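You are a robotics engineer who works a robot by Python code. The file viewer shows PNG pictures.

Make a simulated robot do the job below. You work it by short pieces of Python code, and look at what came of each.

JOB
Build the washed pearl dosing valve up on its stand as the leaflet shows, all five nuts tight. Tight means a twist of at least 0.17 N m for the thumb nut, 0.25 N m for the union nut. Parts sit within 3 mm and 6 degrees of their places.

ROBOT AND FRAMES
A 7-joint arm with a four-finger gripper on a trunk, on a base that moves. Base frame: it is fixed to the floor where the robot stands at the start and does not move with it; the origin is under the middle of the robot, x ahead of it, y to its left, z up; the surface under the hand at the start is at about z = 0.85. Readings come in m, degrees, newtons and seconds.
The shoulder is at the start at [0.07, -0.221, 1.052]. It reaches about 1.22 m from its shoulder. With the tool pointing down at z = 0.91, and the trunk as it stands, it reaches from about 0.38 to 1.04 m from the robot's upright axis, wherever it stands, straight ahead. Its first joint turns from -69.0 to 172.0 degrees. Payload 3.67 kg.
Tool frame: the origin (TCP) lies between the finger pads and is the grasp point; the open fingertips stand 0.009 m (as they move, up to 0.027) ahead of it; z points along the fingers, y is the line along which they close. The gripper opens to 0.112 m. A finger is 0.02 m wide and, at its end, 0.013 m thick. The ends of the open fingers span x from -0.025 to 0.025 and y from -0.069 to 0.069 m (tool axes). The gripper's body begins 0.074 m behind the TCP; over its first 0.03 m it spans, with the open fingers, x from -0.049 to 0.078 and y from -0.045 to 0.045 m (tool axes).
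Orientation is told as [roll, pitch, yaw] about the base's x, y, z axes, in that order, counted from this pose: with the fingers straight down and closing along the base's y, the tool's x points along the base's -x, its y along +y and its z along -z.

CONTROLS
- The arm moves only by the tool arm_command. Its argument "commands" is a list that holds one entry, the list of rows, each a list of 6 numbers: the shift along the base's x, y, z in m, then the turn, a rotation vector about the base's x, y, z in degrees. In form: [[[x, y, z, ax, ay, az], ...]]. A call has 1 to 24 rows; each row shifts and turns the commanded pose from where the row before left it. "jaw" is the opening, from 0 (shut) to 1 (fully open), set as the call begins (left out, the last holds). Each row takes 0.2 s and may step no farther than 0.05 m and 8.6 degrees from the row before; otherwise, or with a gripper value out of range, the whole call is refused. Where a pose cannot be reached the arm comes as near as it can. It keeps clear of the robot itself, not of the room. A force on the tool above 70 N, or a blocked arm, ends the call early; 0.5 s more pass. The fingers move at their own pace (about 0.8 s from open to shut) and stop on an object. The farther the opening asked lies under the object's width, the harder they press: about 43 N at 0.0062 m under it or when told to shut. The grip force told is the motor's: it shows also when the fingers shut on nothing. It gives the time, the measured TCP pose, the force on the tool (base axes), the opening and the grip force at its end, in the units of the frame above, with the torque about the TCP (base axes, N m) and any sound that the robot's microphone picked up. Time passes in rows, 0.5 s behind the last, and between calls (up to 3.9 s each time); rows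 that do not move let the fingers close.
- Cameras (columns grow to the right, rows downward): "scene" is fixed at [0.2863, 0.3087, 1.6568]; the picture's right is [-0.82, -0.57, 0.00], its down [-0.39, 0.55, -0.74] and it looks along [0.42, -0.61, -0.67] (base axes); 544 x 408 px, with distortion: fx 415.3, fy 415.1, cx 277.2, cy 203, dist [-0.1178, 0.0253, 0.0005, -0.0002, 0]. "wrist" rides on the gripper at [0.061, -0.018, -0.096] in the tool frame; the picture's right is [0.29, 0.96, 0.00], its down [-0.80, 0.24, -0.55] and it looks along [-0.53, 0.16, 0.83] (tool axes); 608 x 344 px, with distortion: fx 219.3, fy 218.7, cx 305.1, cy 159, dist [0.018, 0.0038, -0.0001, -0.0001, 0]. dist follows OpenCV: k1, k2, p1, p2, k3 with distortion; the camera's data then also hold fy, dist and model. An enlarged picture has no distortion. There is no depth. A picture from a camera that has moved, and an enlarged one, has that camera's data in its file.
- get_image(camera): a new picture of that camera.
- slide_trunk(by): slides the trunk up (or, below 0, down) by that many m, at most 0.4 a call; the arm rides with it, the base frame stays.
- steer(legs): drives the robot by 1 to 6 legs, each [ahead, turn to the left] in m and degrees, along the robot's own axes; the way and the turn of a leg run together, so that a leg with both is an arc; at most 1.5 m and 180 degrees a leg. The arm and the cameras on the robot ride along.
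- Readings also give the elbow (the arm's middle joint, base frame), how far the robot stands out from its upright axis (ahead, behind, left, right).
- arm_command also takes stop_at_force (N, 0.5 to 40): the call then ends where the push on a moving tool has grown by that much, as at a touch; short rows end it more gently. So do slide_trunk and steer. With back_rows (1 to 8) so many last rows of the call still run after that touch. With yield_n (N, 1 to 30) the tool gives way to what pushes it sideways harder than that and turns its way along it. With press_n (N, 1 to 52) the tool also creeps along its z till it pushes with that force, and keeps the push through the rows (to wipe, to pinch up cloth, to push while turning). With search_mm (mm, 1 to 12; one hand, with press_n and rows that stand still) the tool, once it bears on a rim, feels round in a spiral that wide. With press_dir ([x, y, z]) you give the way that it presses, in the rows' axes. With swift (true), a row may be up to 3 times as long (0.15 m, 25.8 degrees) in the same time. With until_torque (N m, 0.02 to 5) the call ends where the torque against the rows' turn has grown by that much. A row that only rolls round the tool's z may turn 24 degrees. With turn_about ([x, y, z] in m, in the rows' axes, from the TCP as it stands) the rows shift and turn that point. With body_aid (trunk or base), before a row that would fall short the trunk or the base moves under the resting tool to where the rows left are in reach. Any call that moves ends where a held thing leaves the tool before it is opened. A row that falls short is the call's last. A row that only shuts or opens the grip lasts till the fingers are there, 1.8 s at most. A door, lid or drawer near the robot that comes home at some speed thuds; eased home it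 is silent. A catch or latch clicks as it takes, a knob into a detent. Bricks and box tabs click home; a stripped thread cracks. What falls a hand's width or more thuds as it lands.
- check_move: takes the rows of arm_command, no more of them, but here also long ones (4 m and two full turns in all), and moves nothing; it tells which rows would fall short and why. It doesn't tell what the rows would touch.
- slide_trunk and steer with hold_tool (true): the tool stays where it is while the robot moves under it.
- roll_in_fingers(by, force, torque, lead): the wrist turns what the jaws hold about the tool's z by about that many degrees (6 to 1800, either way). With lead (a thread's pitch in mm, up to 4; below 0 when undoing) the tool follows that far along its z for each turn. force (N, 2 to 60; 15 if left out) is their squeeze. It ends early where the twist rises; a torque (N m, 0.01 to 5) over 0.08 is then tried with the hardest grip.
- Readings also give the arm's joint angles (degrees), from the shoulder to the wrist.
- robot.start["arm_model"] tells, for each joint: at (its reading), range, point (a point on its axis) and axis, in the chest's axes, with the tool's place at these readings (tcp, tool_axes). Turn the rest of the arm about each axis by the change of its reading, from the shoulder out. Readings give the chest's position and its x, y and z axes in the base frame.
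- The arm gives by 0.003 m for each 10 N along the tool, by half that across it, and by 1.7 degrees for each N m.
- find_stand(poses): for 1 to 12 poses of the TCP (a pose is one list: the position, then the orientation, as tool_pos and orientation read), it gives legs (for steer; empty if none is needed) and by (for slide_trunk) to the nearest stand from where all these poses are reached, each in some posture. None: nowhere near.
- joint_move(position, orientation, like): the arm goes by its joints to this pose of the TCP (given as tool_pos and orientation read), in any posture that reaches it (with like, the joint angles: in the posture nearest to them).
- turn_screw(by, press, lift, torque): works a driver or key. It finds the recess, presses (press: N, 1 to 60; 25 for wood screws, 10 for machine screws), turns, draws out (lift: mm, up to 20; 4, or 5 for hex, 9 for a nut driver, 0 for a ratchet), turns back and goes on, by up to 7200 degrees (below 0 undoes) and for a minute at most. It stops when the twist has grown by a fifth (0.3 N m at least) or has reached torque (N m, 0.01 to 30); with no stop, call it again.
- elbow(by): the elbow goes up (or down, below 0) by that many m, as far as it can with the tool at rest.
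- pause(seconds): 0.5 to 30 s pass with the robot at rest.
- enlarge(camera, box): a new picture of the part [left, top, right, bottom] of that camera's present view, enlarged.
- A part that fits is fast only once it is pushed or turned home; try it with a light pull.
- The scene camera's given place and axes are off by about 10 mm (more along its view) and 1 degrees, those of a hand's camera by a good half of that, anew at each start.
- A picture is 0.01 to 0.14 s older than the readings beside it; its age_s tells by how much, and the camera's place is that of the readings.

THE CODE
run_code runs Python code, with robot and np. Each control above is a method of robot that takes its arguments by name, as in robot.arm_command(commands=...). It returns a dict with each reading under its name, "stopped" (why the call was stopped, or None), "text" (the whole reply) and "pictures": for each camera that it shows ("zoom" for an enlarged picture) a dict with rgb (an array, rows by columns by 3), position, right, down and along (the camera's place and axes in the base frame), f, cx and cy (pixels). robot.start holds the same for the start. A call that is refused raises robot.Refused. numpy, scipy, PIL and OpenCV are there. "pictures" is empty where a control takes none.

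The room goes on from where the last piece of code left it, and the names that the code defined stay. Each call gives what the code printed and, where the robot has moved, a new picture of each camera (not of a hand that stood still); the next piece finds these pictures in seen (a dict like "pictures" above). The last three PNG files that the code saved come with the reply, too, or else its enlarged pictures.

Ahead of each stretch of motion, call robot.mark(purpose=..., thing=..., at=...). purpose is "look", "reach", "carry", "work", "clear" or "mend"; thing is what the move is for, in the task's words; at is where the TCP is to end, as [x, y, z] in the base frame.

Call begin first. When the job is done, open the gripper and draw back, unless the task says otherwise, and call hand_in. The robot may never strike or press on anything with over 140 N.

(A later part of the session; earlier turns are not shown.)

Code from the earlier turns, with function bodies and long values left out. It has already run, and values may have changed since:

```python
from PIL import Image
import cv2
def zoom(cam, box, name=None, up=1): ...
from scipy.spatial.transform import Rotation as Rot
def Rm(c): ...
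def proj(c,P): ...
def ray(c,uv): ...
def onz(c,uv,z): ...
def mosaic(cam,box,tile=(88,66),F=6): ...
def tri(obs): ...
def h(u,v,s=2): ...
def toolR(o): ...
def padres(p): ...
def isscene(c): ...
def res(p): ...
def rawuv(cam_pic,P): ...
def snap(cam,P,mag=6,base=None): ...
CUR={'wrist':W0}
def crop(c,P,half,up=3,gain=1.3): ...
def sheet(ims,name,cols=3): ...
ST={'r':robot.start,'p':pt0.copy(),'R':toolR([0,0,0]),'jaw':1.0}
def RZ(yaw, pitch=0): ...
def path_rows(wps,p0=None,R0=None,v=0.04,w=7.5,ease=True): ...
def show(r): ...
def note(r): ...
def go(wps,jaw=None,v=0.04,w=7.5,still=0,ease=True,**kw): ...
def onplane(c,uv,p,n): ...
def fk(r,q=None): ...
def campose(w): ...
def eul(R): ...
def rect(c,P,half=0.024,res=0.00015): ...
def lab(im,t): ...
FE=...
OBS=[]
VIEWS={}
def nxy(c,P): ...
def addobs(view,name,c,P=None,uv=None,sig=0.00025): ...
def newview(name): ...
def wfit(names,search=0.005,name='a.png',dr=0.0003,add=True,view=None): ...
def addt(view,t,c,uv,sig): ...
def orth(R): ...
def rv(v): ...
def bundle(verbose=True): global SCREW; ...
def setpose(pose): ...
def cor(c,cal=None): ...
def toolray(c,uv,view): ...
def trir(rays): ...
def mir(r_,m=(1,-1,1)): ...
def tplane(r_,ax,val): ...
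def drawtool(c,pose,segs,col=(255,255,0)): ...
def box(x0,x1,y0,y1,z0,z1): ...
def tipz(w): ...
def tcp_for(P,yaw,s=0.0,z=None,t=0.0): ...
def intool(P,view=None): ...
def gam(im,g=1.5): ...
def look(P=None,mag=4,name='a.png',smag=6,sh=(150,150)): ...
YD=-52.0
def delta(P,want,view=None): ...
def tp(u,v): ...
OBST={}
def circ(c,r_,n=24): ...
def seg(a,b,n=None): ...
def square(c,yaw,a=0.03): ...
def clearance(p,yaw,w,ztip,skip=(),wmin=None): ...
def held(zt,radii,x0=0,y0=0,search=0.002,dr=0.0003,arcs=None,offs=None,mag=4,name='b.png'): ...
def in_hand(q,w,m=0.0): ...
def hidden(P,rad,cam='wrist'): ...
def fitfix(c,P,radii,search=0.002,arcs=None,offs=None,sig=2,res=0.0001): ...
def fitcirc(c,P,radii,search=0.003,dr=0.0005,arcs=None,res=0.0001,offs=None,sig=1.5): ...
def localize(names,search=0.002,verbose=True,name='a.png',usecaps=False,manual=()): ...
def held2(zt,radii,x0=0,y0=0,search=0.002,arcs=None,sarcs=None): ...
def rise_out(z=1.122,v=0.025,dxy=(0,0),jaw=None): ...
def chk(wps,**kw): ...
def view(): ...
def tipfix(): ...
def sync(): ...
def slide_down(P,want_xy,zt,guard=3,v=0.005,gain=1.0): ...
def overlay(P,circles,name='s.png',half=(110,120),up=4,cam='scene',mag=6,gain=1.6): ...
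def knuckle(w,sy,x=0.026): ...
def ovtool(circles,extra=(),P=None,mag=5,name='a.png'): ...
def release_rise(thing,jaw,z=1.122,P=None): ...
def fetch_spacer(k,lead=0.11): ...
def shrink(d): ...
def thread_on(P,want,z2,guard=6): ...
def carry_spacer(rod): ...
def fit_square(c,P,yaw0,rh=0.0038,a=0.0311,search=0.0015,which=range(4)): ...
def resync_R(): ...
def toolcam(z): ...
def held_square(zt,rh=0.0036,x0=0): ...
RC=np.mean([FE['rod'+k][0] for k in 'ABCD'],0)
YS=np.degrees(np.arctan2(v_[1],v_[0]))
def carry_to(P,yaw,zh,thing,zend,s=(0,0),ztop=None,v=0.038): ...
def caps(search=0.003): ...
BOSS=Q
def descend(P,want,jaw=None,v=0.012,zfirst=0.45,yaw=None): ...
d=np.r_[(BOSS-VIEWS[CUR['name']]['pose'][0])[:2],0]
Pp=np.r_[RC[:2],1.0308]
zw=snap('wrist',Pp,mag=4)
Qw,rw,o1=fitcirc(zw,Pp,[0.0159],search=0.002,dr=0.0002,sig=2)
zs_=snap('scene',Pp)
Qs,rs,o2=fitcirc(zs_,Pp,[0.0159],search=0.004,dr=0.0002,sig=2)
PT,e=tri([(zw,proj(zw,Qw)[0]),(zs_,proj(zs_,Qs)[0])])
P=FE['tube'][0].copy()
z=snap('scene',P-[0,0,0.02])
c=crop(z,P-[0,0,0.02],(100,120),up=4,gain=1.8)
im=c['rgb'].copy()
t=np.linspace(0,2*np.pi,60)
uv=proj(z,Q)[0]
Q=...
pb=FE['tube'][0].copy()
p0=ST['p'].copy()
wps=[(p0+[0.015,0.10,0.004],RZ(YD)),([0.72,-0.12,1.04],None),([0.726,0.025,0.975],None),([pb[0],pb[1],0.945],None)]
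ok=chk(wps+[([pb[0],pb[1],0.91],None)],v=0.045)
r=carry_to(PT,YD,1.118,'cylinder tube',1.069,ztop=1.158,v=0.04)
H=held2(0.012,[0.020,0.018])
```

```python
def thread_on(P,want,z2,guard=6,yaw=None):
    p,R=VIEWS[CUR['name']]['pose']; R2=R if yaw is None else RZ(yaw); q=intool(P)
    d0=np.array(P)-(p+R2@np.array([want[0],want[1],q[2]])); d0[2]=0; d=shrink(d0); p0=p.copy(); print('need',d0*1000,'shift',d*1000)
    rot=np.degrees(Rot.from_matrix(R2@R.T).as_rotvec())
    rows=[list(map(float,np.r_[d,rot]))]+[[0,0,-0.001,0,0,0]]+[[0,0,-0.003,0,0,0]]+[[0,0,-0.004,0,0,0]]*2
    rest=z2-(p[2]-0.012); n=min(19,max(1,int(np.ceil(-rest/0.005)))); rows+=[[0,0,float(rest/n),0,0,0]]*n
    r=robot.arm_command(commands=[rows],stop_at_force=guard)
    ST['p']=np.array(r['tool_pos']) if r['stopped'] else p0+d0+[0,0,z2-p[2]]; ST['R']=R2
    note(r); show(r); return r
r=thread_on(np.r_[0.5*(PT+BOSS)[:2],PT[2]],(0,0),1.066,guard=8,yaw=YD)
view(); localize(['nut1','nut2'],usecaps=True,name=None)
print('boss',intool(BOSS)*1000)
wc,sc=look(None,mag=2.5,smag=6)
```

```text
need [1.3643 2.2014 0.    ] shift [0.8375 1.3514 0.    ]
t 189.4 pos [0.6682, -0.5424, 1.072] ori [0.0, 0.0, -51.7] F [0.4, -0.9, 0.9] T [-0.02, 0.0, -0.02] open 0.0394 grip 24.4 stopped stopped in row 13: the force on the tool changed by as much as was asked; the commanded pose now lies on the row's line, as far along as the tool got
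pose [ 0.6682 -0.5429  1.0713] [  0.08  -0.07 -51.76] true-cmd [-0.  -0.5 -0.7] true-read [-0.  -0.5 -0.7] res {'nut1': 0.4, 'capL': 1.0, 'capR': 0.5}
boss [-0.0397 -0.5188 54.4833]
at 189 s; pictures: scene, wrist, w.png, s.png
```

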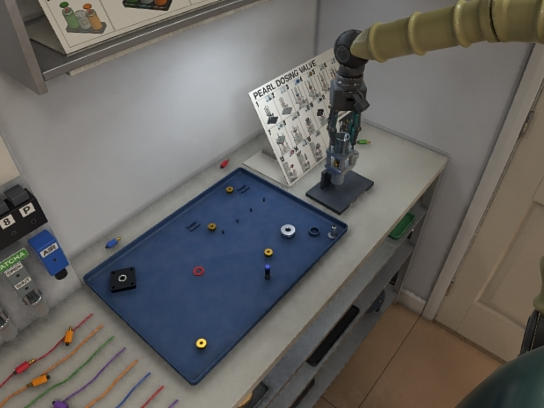

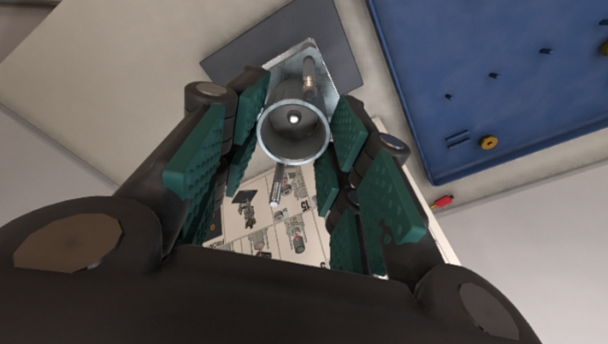

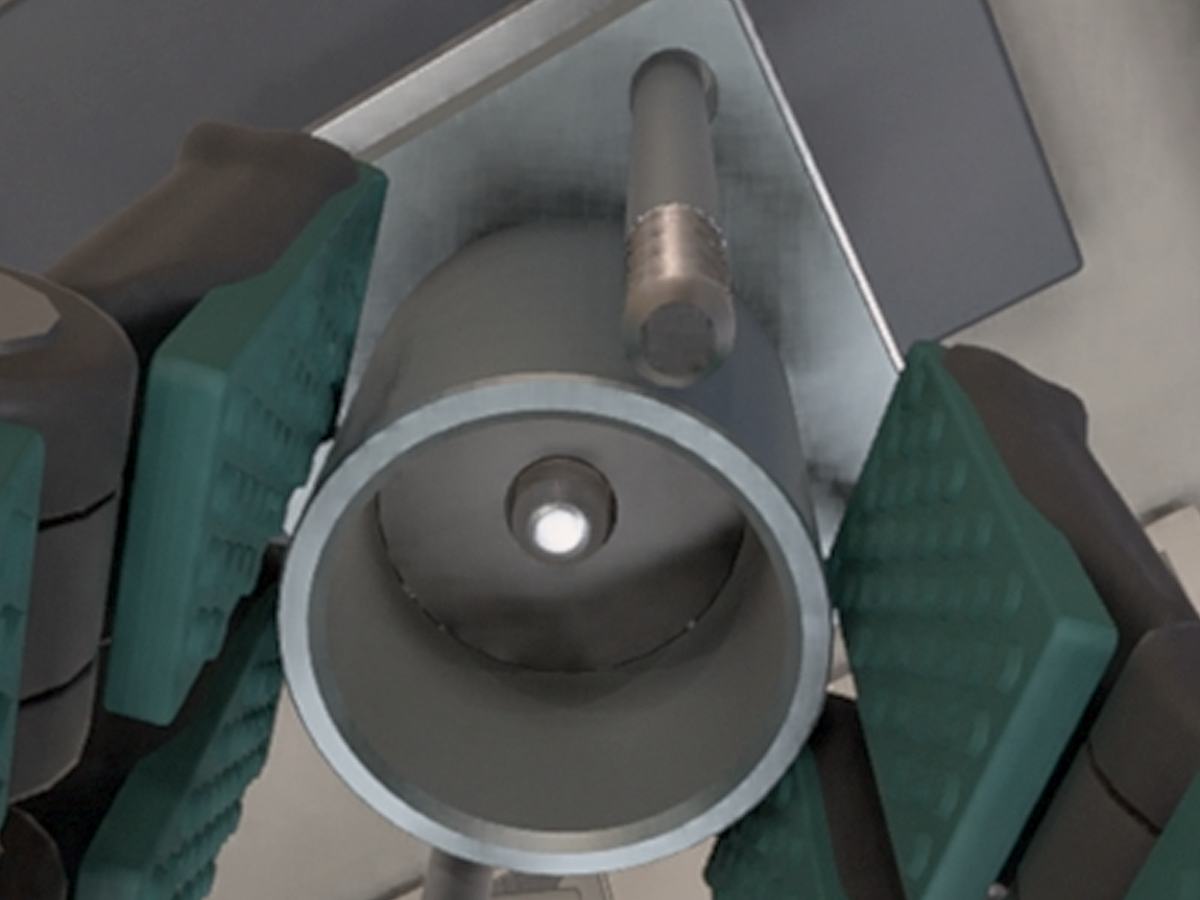

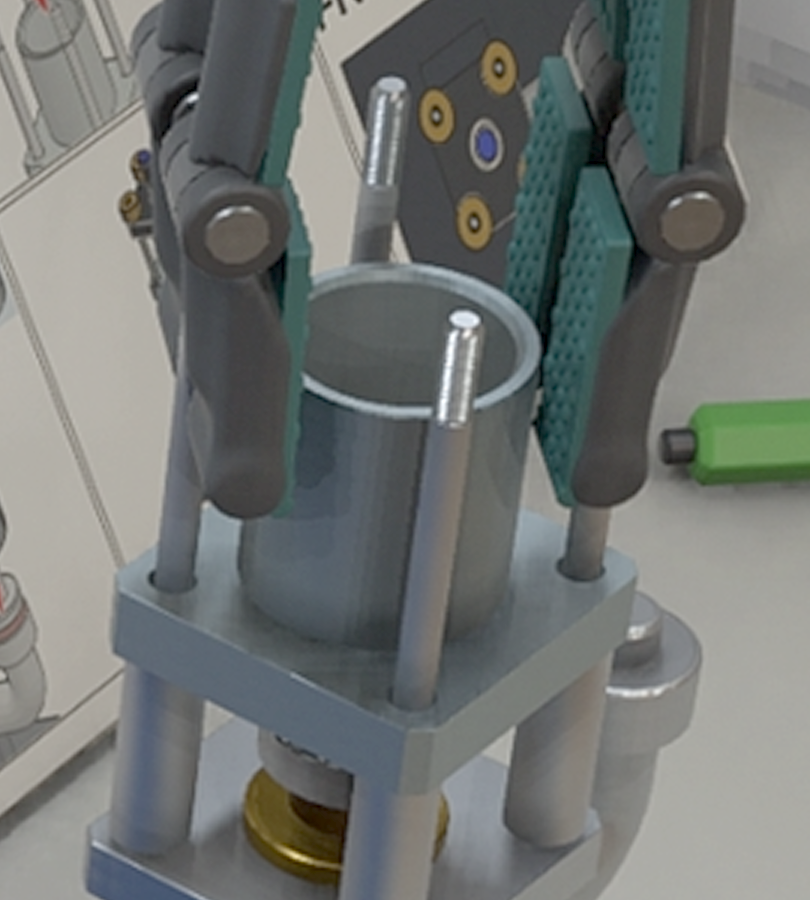

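```python
release_rise('cylinder tube',0.046,P=RC,z=1.122)
view(); localize(['rodB','nut1','nut2'],usecaps=True,name=None)
def both(P,radii,search=0.002,mag=3,name='b.png'):
    zw=snap('wrist',P,mag=mag); Qw,rw,o1=fitcirc(zw,P,radii,search=search,dr=0.0002,sig=2)
    zs_=snap('scene',P); Qs,rs,o2=fitcirc(zs_,P,radii,search=search+0.002,dr=0.0002,sig=2)
    T,e=tri([(zw,proj(zw,Qw)[0]),(zs_,proj(zs_,Qs)[0])]); print('both',T,e*1000); sheet([o1,o2],name,2); return T
TT=both(np.r_[RC[:2],1.058],[0.02,0.018])
c=overlay(np.r_[RC[:2],1.035],[(TT,0.02,1.0148),(TT,0.02,TT[2])],half=(100,120),up=4)
P=FE['cap'][0].copy(); print(P)
z=snap('scene',P); Qc,yc,ovs=fit_square(z,P,-39,rh=0.0036,search=0.0025)
for yw in (yc,yc+90): print(yw,clearance(Qc,yw,0.068,0.856,['cap']))
cc=crop(z,P,(130,110),up=4,gain=2.2); Image.fromarray(cc['rgb']).save('a.png')
```

```text
t 189.9 pos [0.6689, -0.5413, 1.0713] ori [0.0, 0.0, -51.7] F [1.1, -0.2, -0.5] T [-0.03, -0.02, -0.02] open 0.0452 grip 0.0 stopped None
t 191.2 pos [0.6689, -0.5408, 1.1206] ori [0.0, 0.0, -51.7] F [-0.7, -0.3, -0.4] T [-0.03, 0.05, 0.0] open 0.0452 grip 0.0 stopped None
pose [ 0.6685 -0.5418  1.1205] [  0.09  -0.09 -51.8 ] true-cmd [-0.4 -1.  -0.1] true-read [-0.4 -1.  -0.1] res {'rodB': 0.2, 'nut1': 0.6, 'nut2': 0.1, 'capL': 0.9, 'capR': 1.2}
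both [ 0.6687 -0.5428  1.0567] [0.0156 0.0156]
[0.9291 0.0267 0.8656]
square [0.9289 0.0266] -39.060686631181305 res [-0.03  0.01  0.02 -0.    0.03 -0.02 -0.02  0.02] r [3.5122]
-39.060686631181305 [(np.float64(8.7), 'rim'), (np.float64(120.1), 'red'), (np.float64(161.3), 'rail1')]
50.939313368818695 [(np.float64(14.3), 'rim'), (np.float64(142.1), 'red'), (np.float64(168.2), 'rail0')]
at 191 s; pictures: scene, wrist, b.png, s.png, a.png
```

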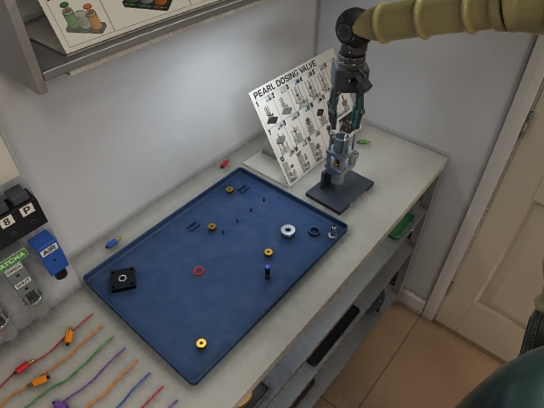

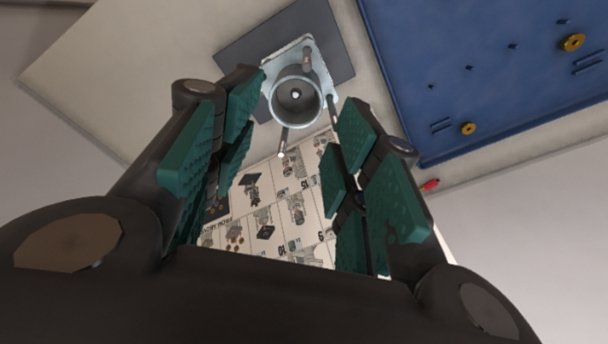

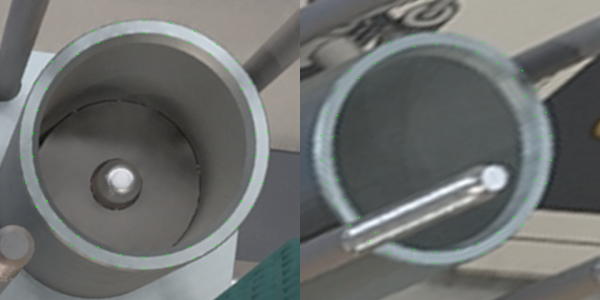

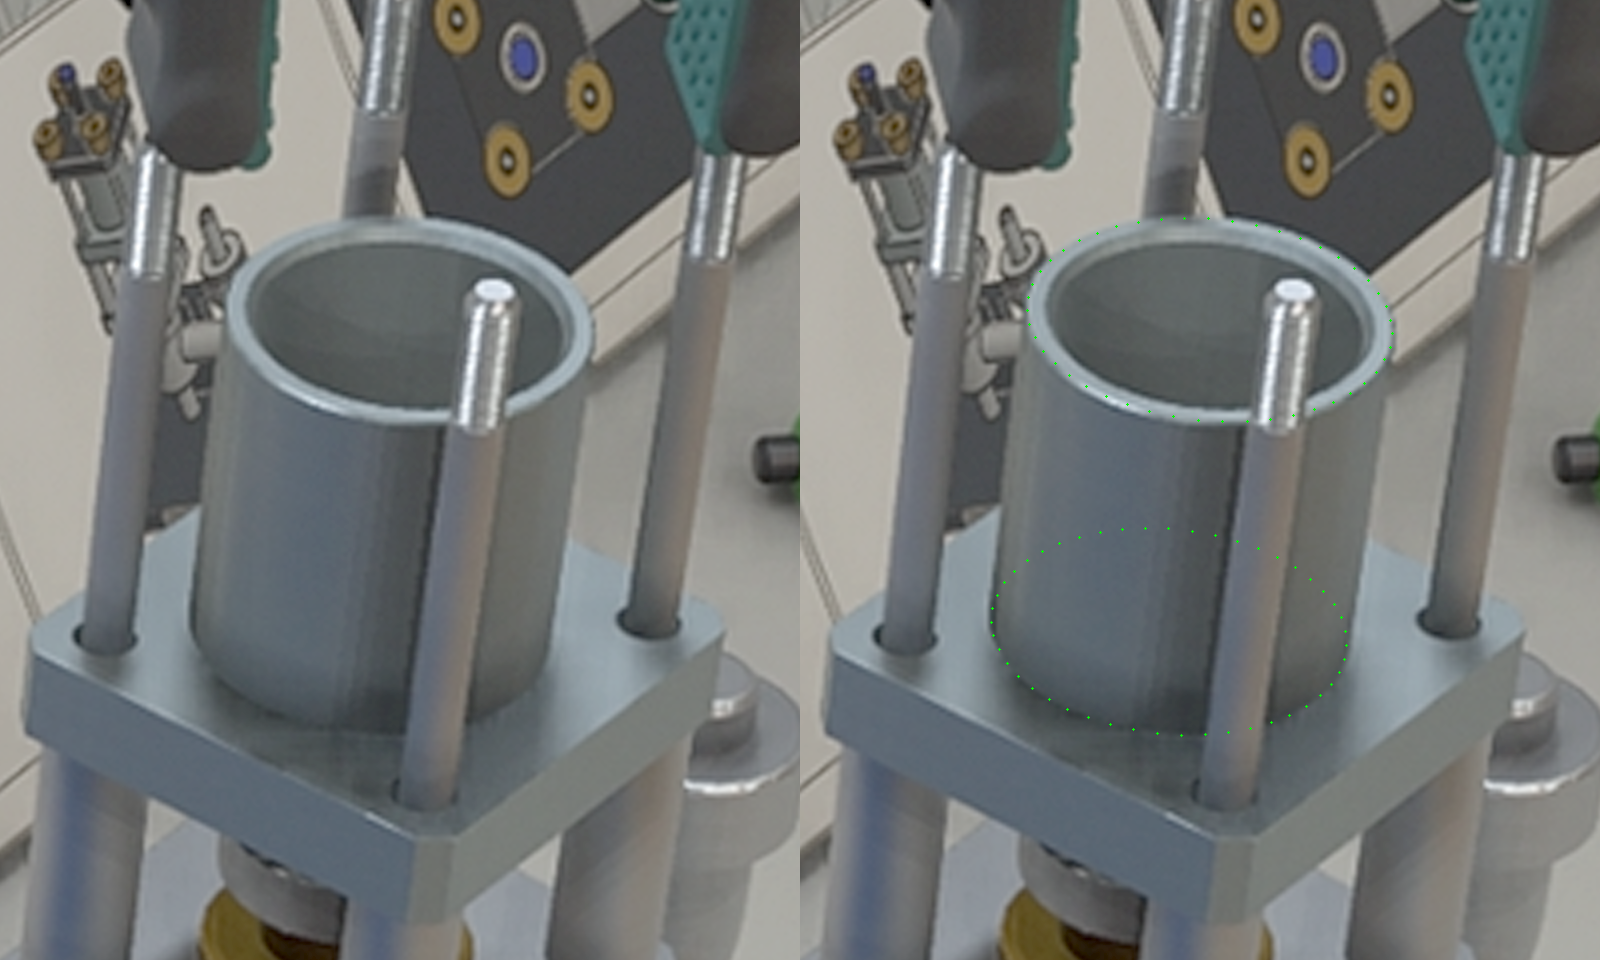

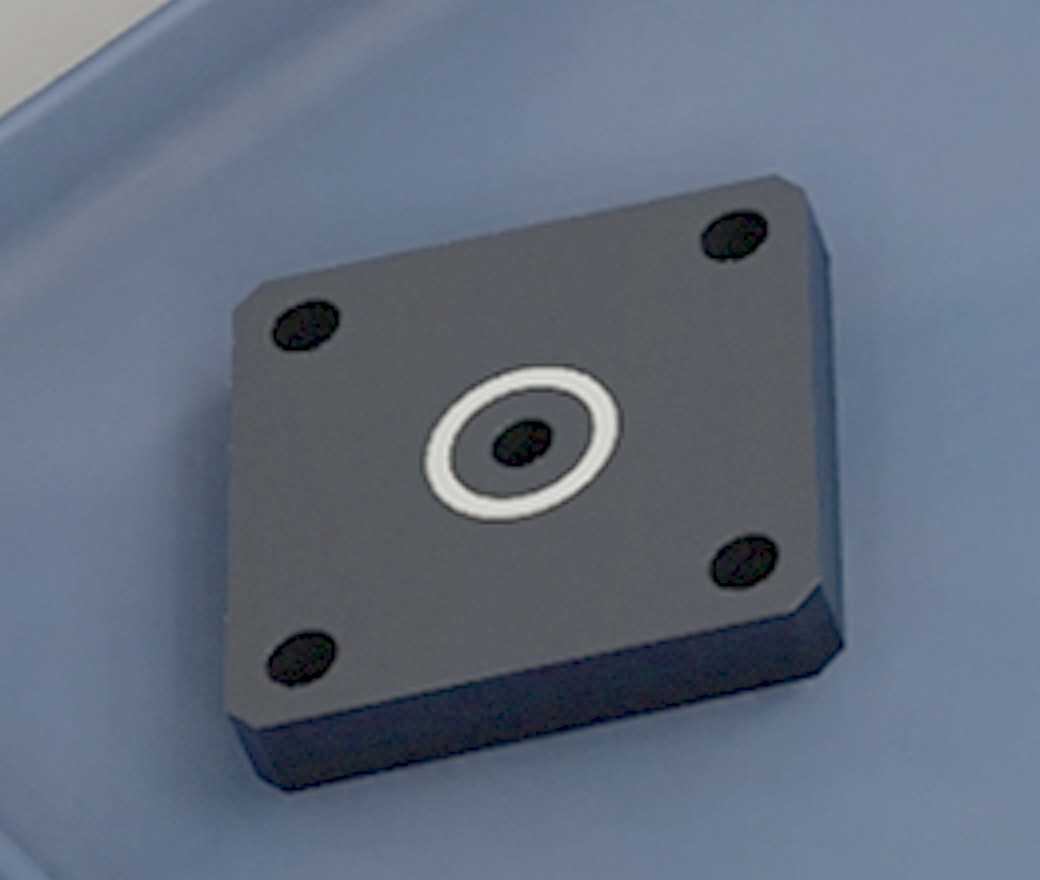

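```python
sync(); resync_R(); YC=-39.06; pb=Qc.copy()
robot.mark(purpose='reach',thing='black cap',at=[float(pb[0]),float(pb[1]),0.882])
p0=ST['p'].copy()
wps=[(p0+[0.04,0.10,0.004],RZ(-50)),([0.83,-0.16,1.02],RZ(YC)),([0.915,0.0,0.952],None),([pb[0],pb[1],0.918],None)]
assert chk(wps+[([pb[0],pb[1],0.88],None)],v=0.045); go(wps,v=0.045,jaw=0.068,still=1)
view(); localize(['cap','red','nut2','nut3'],search=0.003,usecaps=True)
z=snap('wrist',pb,mag=2.6); Qp,yp,ovs=fit_square(z,pb,YC,rh=0.0036); print(intool(Qp)*1000, yp-eul(VIEWS[CUR['name']]['pose'][1])[2])
```

```text
17 every row is in reach
t 195.4 pos [0.9275, 0.026, 0.92] ori [-0.2, 0.0, -39.1] F [0.8, 0.0, 0.5] T [-0.02, 0.02, -0.02] open 0.0674 grip 0.2 stopped None
pose [0.9272 0.0249 0.9201] [ -0.19  -0.01 -39.08] true-cmd [-1.7 -1.7  2.1] true-read [-0.3 -1.1  0.1] res {'cap': 0.1, 'capL': 0.6, 'capR': 1.3}
square [0.9289 0.0267] -38.991439747451274 res [ 0.08  0.03  0.    0.1  -0.09 -0.01  0.01 -0.12] r [3.5285]
[-0.2625  2.6337 54.5121] 0.08615989664215817
at 195 s; pictures: scene, wrist, a.png
```

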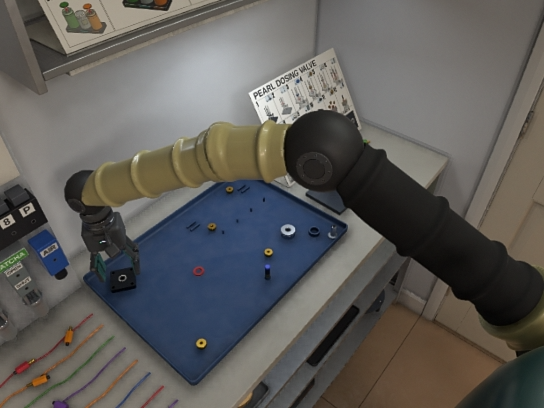

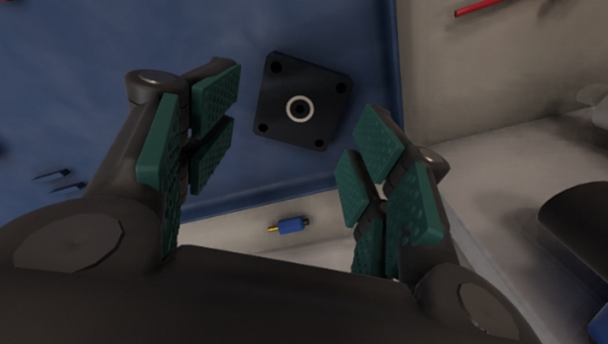

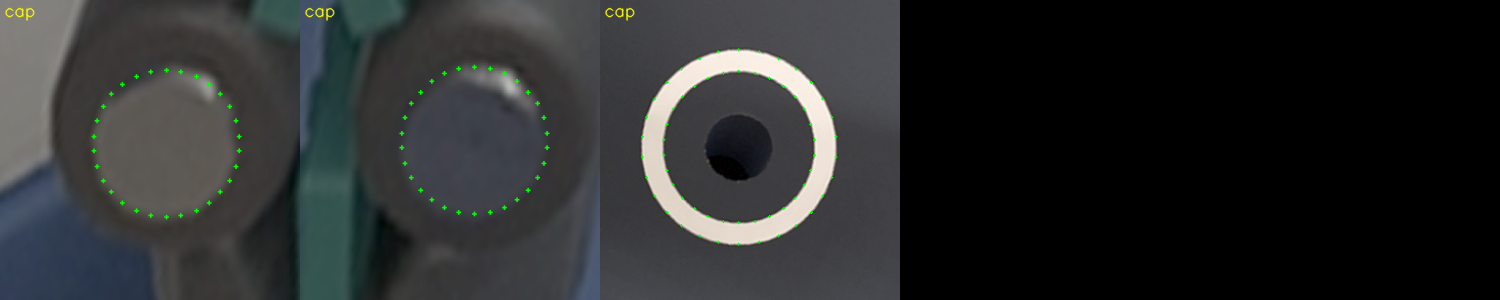

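```python
r=descend(Qp,[0,0,0.0162],yaw=-39.0,zfirst=0.35)
assert abs(r['ft_force'][2])<3
r=go([(ST['p'],None)],jaw=0.057,still=1)
view(); H,hy=held_square(0.0162)
assert r['gripper_force']>5
del OBST['cap']
r=carry_to(RC,YS-hy,1.117,'black cap',1.085,s=H[:2],v=0.042)
view(); H,hy=held_square(H[2],x0=H[0])
EXTRA=[(H+[0.022,-0.022,0],[0.0036])]
localize(['union','nut3','red','pin','tail','nut4'],usecaps=True)
print('rods',intool(RC)*1000,'cap',H*1000)
```

```text
shift [  1.7853   1.7759 -38.3207]
t 196.9 pos [0.9286, 0.0272, 0.8811] ori [-0.3, 0.0, -39.1] F [0.4, 0.5, 0.4] T [-0.02, 0.03, 0.01] open 0.0674 grip 0.1 stopped None
t 197.6 pos [0.929, 0.0271, 0.8808] ori [-0.2, 0.0, -39.1] F [-0.8, -0.5, 0.4] T [-0.01, 0.07, 0.03] open 0.0591 grip 12.9 stopped None
held square [-0.2022 -0.1071 16.8436] yaw 0.07625105463157378 res [-0.  -0.2  0.1  0.1 -0.   0.  -0.1  0.1]
19 every row is in reach
t 202.7 pos [0.6668, -0.543, 1.1148] ori [0.2, 0.0, -7.2] F [0.6, 0.6, -1.5] T [-0.02, -0.01, 0.02] open 0.0591 grip 13.4 stopped None
held square [-0.2981 -0.0538 16.894 ] yaw 0.0699592682710612 res [ 0.  -0.2  0.1  0.2 -0.1 -0.1  0.   0. ]
pose [ 0.668  -0.5434  1.1147] [ 0.13 -0.   -7.22] true-cmd [ 0.6 -0.1 -2.3] true-read [ 1.2 -0.4 -0.1] res {'union': 0.1, 'nut3': 0.1, 'red': 0.2, 'pin': 0.6, 'tail': 0.4, 'capL': 0.4}
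rods [ 0.4242 -0.1661 33.6389] cap [-0.2981 -0.0538 16.894 ]
at 203 s; pictures: scene, wrist, b.png, a.png
```

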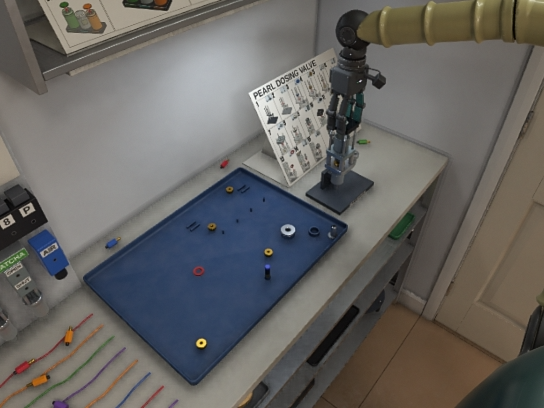

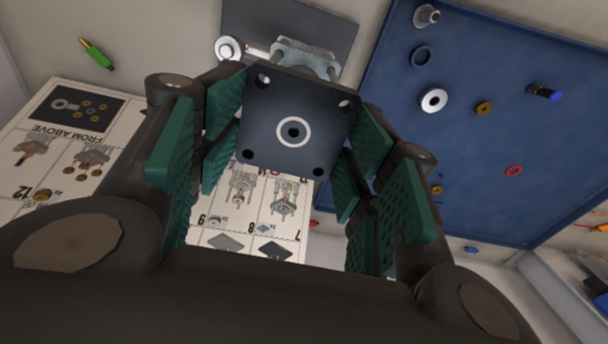

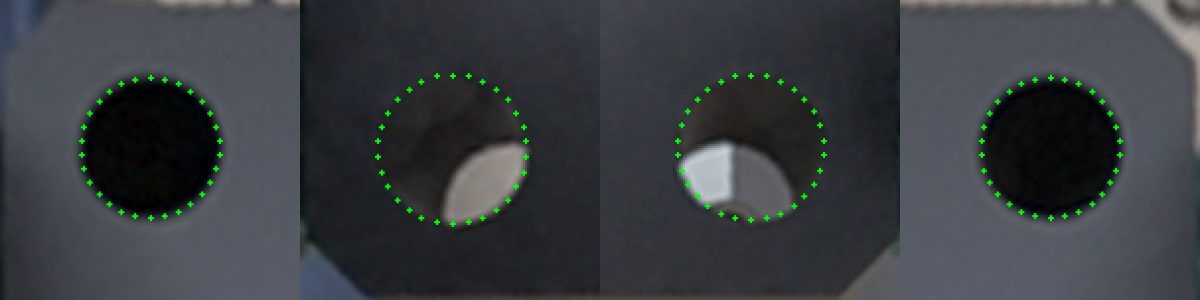

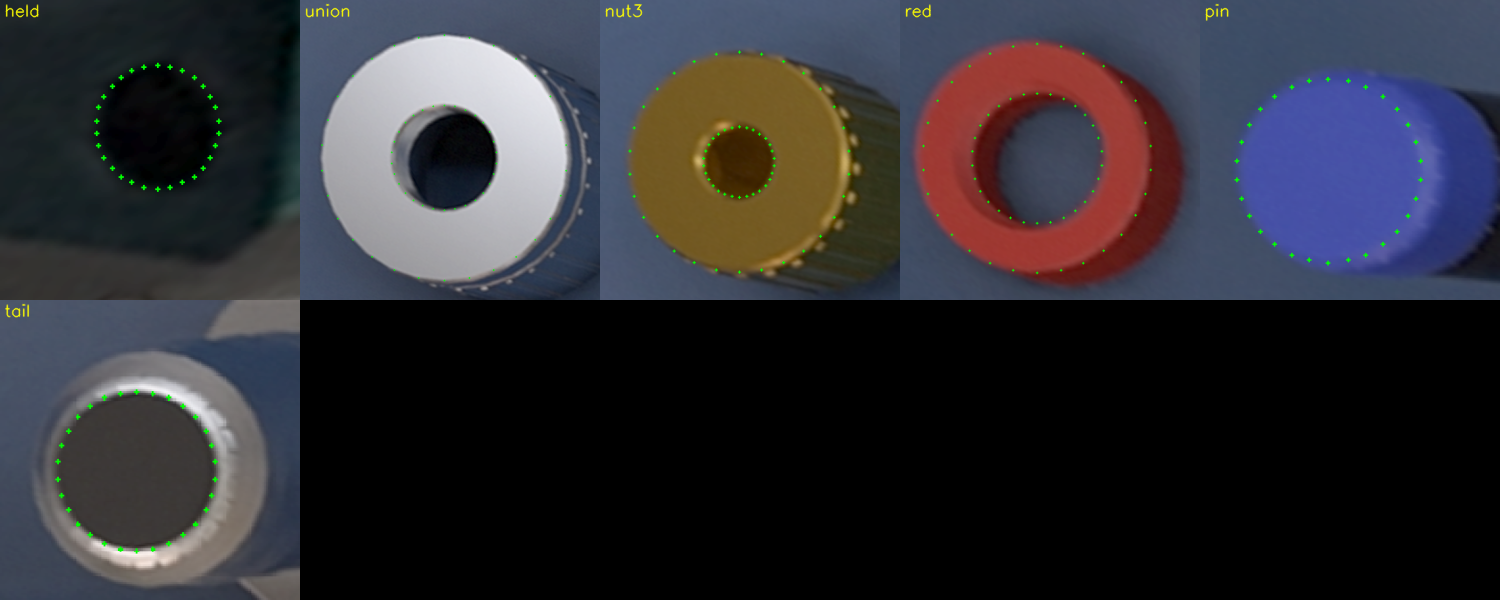

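```python
r=thread_on(RC,H[:2],1.082,guard=8,yaw=YS-hy)
view(); EXTRA=[]; localize(['union','nut3','red','pin','tail','rodC','rodD','rodA','rodB'],usecaps=True)
print('rods',intool(RC)*1000); H,hy=held_square(H[2],x0=H[0]); wc,sc=look(None,mag=2,smag=6)
```

```text
need [-0.7202  0.0535  0.    ] shift [-0.4177  0.031   0.    ]
t 205.1 pos [0.6681, -0.5428, 1.0843] ori [0.1, 0.0, -7.2] F [1.2, 0.0, 4.1] T [-0.04, 0.03, 0.01] open 0.0588 grip 12.9 stopped None
pose [ 0.6676 -0.5429  1.0857] [ 0.02 -0.1  -7.21] true-cmd [0.3 0.4 3.7] true-read [-0.5 -0.1  1.4] res {'union': 0.6, 'nut3': 0.3, 'red': 0.2, 'pin': 0.1, 'tail': 0.4, 'rodC': 0.4, 'rodD': 0.5, 'rodA': 0.4, 'rodB': 0.2}
rods [ 0.0006 -0.5378  4.625 ]
held square [-0.1198 -0.4965 16.6442] yaw 0.14109500255346627 res [-1.5 -0.   0.1  0.1 -0.2 -0.6  1.6  0.7]
at 205 s; pictures: scene, wrist, b.png, w.png, s.png
```

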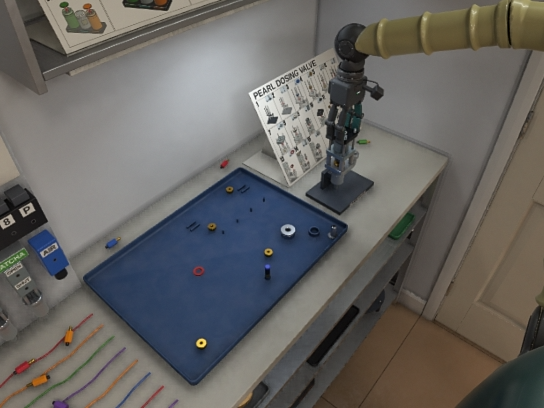

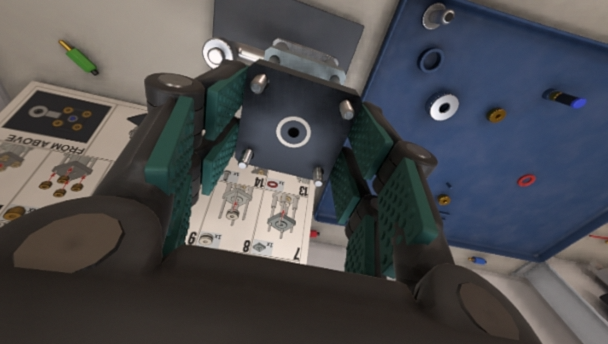

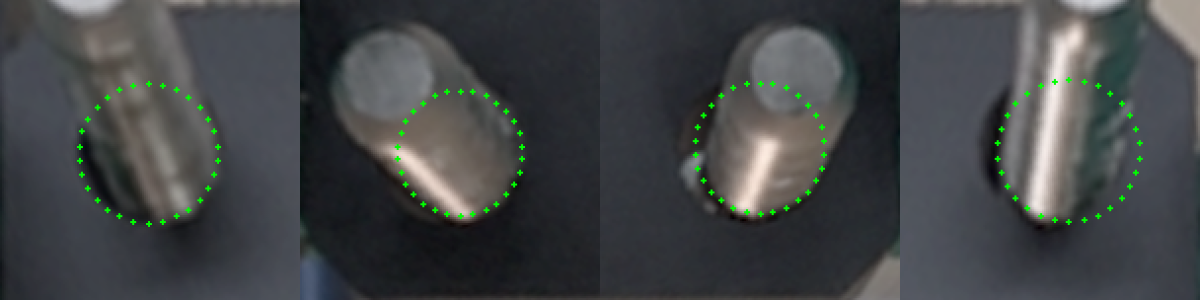

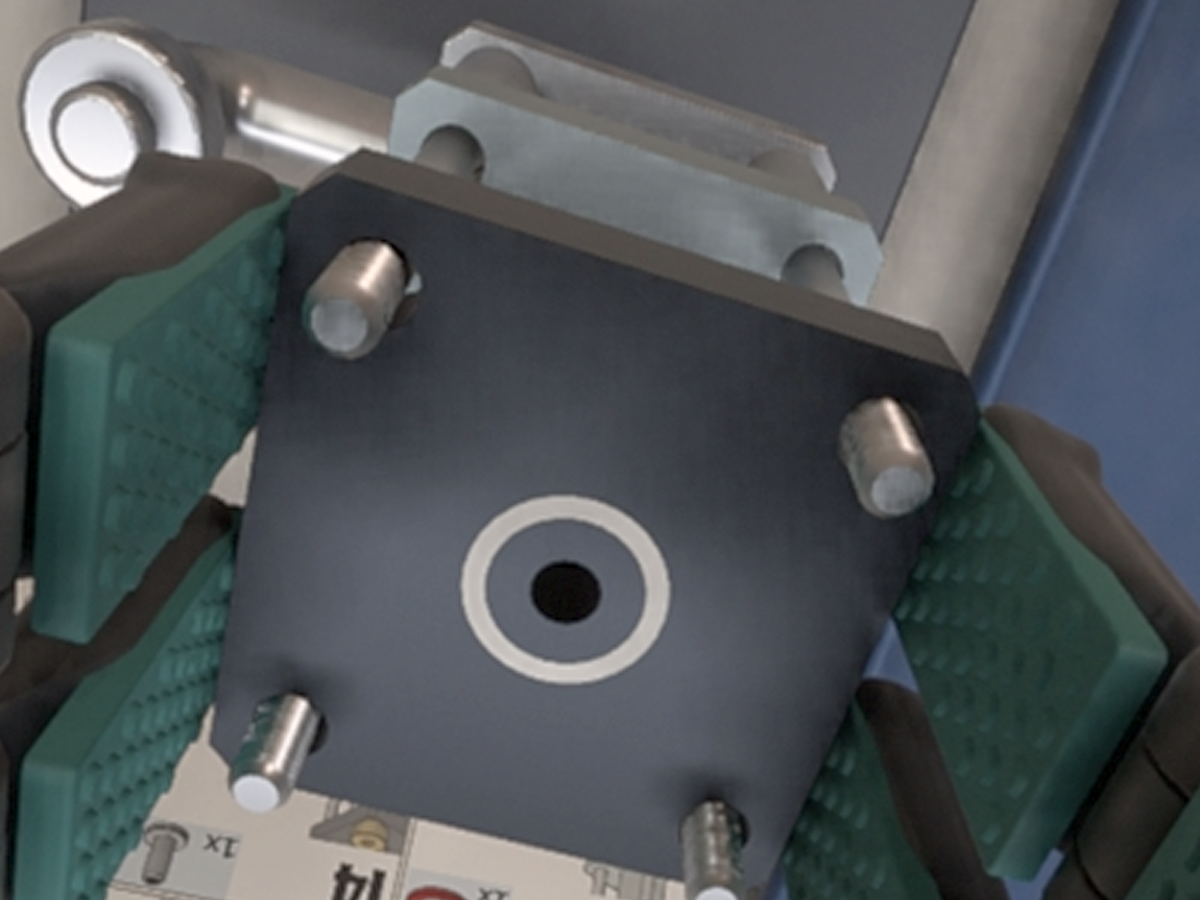

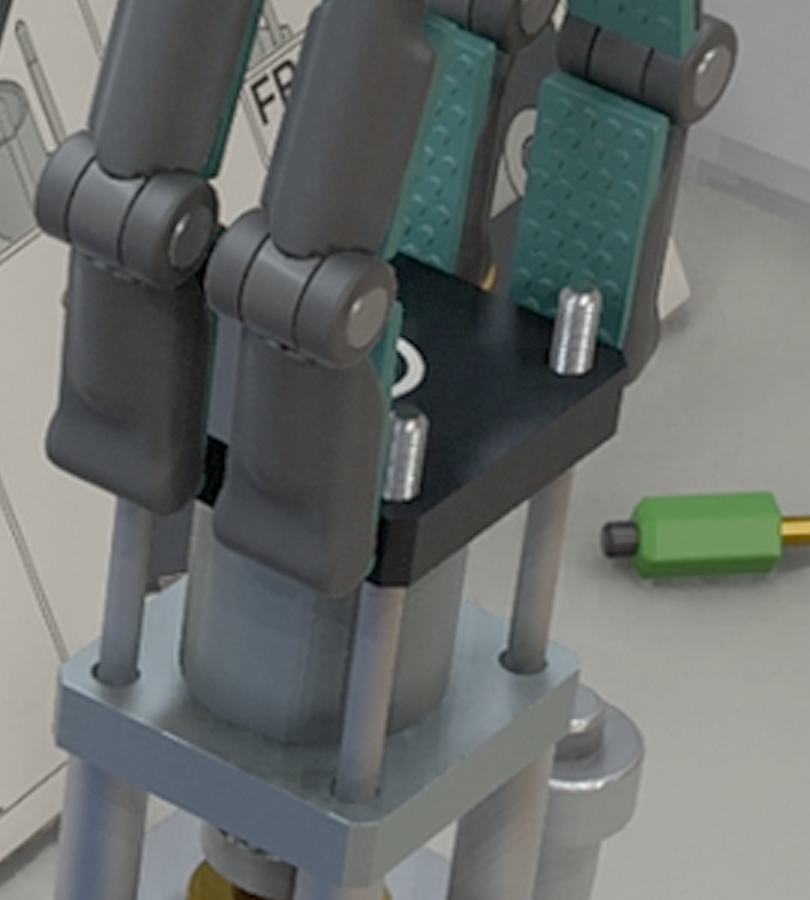

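```python
release_rise('black cap',0.068,P=RC,z=1.122)
view(); localize(['rodA','rodB','rodC','rodD','union','nut3','red','tail','port'],name=None)
CAPT=both(np.r_[RC[:2],1.069],[0.00975,0.0074],mag=5)
FE['captop']=[CAPT.copy(),[0.00975,0.0074]]
def goto_part(k,thing,yaw,jaw,zh,lead=0.10,lm=('nut1','nut2','nut3','nut4','union','red','pin','tail'),v=0.045):
    pb=FE[k][0].copy(); sync(); resync_R()
    robot.mark(purpose='reach',thing=thing,at=[float(pb[0]),float(pb[1]),float(pb[2]+0.02)])
    p0=ST['p'].copy(); u=np.r_[(pb-p0)[:2],0]; u/=np.linalg.norm(u); y0=eul(ST['R'])[2]
    wps=[(p0+lead*u+[0,0,0.004],RZ(y0+0.25*(yaw-y0))),(np.r_[pb[:2],zh+0.09]-0.06*u,RZ(y0+0.9*(yaw-y0))),(np.r_[pb[:2],zh+0.028]-0.008*u,RZ(yaw)),([pb[0],pb[1],zh],None)]
    assert chk(wps+[([pb[0],pb[1],zh-0.03],None)],v=v); go(wps,v=v,jaw=jaw,still=1)
    view(); localize([x for x in lm if x in OBST],search=0.003,usecaps=True)
    q=intool(FE[k][0]); print(k,q*1000); return q
print(clearance(FE['nut3'][0],YD,0.032,0.858,['nut3']))
q=goto_part('nut3','thumb nut',YD,0.032,0.915)
z=snap('wrist',FE['nut3'][0],mag=6); Image.fromarray(crop(z,FE['nut3'][0],150,up=3,gain=1.5)['rgb']).save('w.png')
```

```text
t 206.2 pos [0.6683, -0.5428, 1.0845] ori [0.2, 0.0, -7.2] F [0.4, 0.0, 0.3] T [0.0, -0.01, 0.01] open 0.0679 grip 0.1 stopped None
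t 207.3 pos [0.6668, -0.5436, 1.1219] ori [0.2, 0.0, -7.2] F [-0.6, 0.4, 0.6] T [-0.03, 0.03, 0.04] open 0.0679 grip 0.0 stopped None
pose [ 0.6668 -0.5433  1.1222] [ 0.12 -0.09 -7.24] true-cmd [-0.   0.3  0.3] true-read [-0.   0.3  0.3] res {'rodA': 0.3, 'rodB': 0.2, 'rodC': 0.4, 'rodD': 0.2, 'union': 0.5, 'nut3': 0.4, 'red': 0.4, 'tail': 0.4, 'port': 0.4}
both [ 0.6683 -0.5435  1.0691] [0.0347 0.0347]
[(np.float64(30.2), 'union'), (np.float64(36.6), 'pin'), (np.float64(68.2), 'rim')]
11 every row is in reach
t 210.4 pos [0.6934, -0.2433, 0.9134] ori [-0.4, 0.1, -51.6] F [0.8, 0.1, 0.6] T [-0.04, 0.03, 0.01] open 0.0318 grip 0.1 stopped None
pose [ 0.6922 -0.242   0.9137] [ -0.3    0.07 -51.66] true-cmd [ 0.1  0.8 -1.3] true-read [-1.2  1.3  0.3] res {'nut3': 0.2, 'red': 0.6, 'capL': 0.7, 'capR': 1.0}
nut3 [-0.6463 -0.2946 46.6622]
at 210 s; pictures: scene, wrist, b.png, a.png, w.png
```

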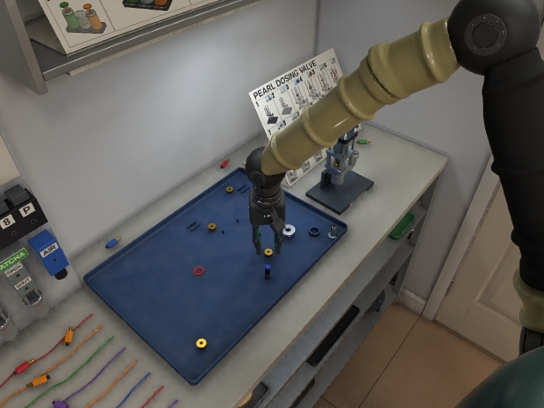

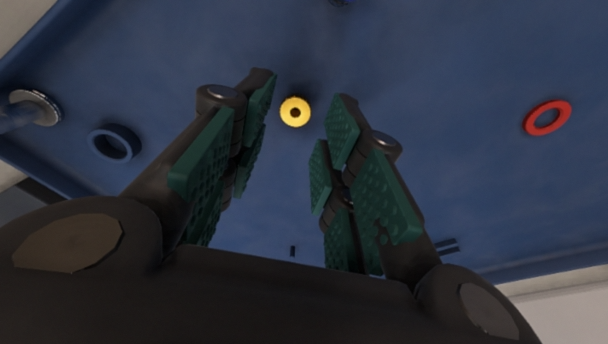

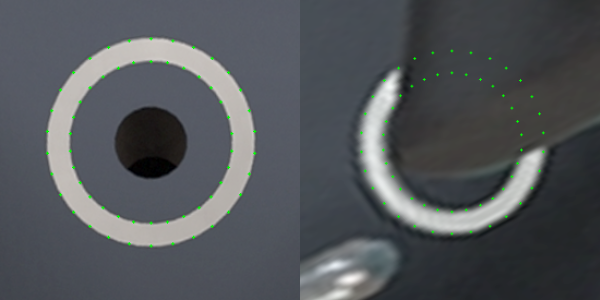

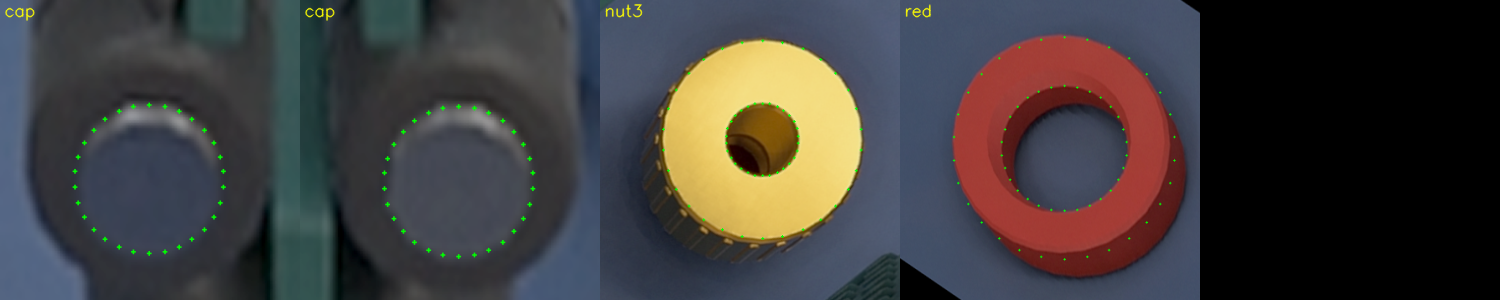

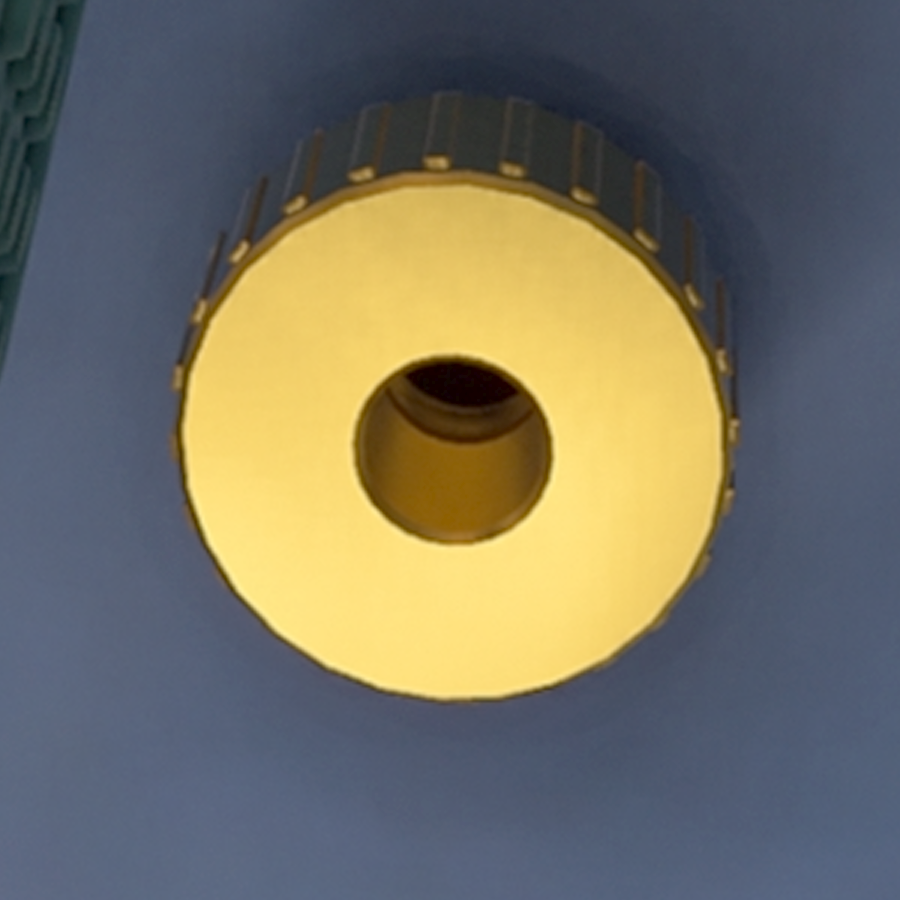

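```python
def take_nut(k,yaw,rod,yaw2=YD,depth=0.0075):
    r=descend(FE[k][0],[0,0,0.0272-depth],jaw=0.028,yaw=yaw)
    r=go([(ST['p'],None)],jaw=0.0163,still=1)
    view(); H=held(0.0272-depth,[0.0103,0.0037],dr=0.0002,name=None)
    assert r['gripper_force']>4 and r['opening']>0.017 and abs(H[0])<0.002
    del OBST[k]
    r=carry_to(FE[rod][0],yaw2,1.0811+0.0272-depth+0.0133+0.006,'thumb nut',1.105,v=0.04)
    view(); localize([x for x in['rodA','rodB','rodC','rodD','port','captop'] if x!=rod and x not in DONE]+[x for x in['nut1','nut2','nut3','union','red'] if x in OBST],usecaps=True)
    H=held(0.0272-depth,[0.0103,0.0037],dr=0.0002,name=None); zt=0.0272-depth+H[0]*2.05
    print(rod,intool(FE[rod][0])*1000,'top',zt)
    ovtool([(0,0,0.0105,zt),(0,0,0.011,zt+0.0095),(0,0,0.007,zt+0.0133)],[(FE[rod][0],0.002)],name='b.png',mag=4)
    return zt
DONE=[]
zt=take_nut('nut3',YD,'rodB')
```

```text
shift [  0.0395  -0.7495 -26.9611]
t 211.5 pos [0.6929, -0.2432, 0.8855] ori [0.1, 0.2, -52.0] F [-0.3, 0.4, 0.8] T [0.03, 0.01, 0.0] open 0.028 grip 0.1 stopped None
t 212.3 pos [0.693, -0.2437, 0.8854] ori [0.1, 0.2, -52.0] F [0.3, -0.2, 0.2] T [0.0, 0.0, 0.01] open 0.0171 grip 2.8 stopped None
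held at [ 0.0067 -0.058  19.7   ] [10.0444  3.7059]
Traceback (most recent call last):
  File "code87", line 15, in <module>
    zt=take_nut('nut3',YD,'rodB')
  File "code87", line 6, in take_nut
    assert r['gripper_force']>4 and r['opening']>0.017 and abs(H[0])<0.002
           ^^^^^^^^^^^^^^^^^^^^^^^^^^^^^^^^^^^^^^^^^^^^^^^^^^^^^^^^^^^^^^^
AssertionError
at 212 s; pictures: scene, wrist, 797_zoom.png
```

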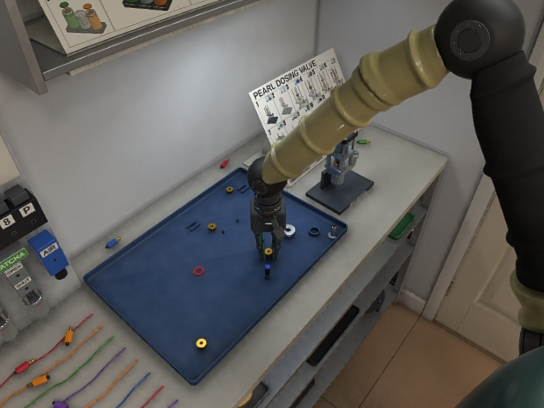

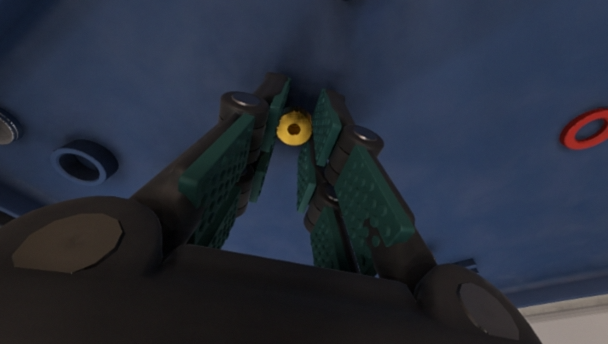

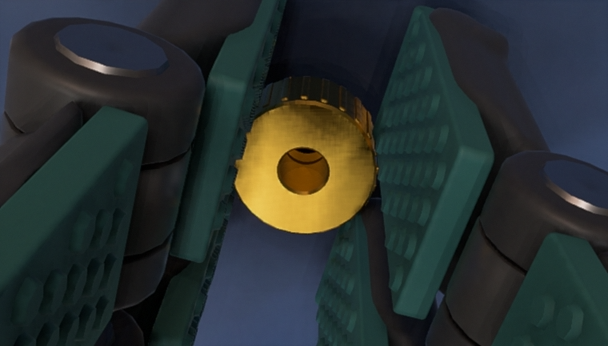

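```python
import inspect
robot.mark(purpose='reach',thing='thumb nut',at=[float(x) for x in ST['p']])
r=go([(ST['p'],None)],jaw=0.0131,still=1)
assert r['gripper_force']>6 and r['opening']>0.0145
def carry_nut(k,rod,yaw2,depth):
    del OBST[k]
    r=carry_to(FE[rod][0],yaw2,1.0811+0.0272-depth+0.0133+0.006,'thumb nut',1.105,v=0.04)
    view(); localize([x for x in['rodA','rodB','rodC','rodD','port','captop'] if x!=rod and x not in DONE]+[x for x in['nut1','nut2','nut3','union','red'] if x in OBST],usecaps=True)
    H=held(0.0272-depth,[0.0103,0.0037],dr=0.0002,name=None); zt=0.0272-depth+H[0]*2.05
    print(rod,intool(FE[rod][0])*1000,'top',zt)
    ovtool([(0,0,0.0105,zt),(0,0,0.011,zt+0.0095),(0,0,0.007,zt+0.0133)],[(FE[rod][0],0.002)],name='b.png',mag=4)
    return zt
zt=carry_nut('nut3','rodB',YD,0.0075)
```

```text
t 213.1 pos [0.6928, -0.2435, 0.8857] ori [0.1, 0.2, -52.0] F [-0.2, 0.0, -0.3] T [-0.01, 0.04, 0.0] open 0.0168 grip 22.6 stopped None
13 every row is in reach
t 216.5 pos [0.687, -0.5706, 1.1212] ori [0.1, 0.2, -52.0] F [-0.1, -0.2, -0.4] T [0.0, -0.01, 0.01] open 0.0168 grip 22.7 stopped None
pose [ 0.6876 -0.5704  1.1212] [  0.14   0.15 -52.08] true-cmd [ 0.9 -2.5  1.1] true-read [0.6 0.2 0. ] res {'rodA': 0.6, 'rodD': 0.3, 'port': 1.3, 'captop': 0.4, 'nut1': 0.5, 'capL': 0.9, 'capR': 1.2}
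held at [ 0.0901 -0.0511 19.7   ] [10.0455  3.7021]
rodB [ 2.3771  0.7318 40.2032] top 0.019884685741274048
at 217 s; pictures: scene, wrist, a.png, b.png
```

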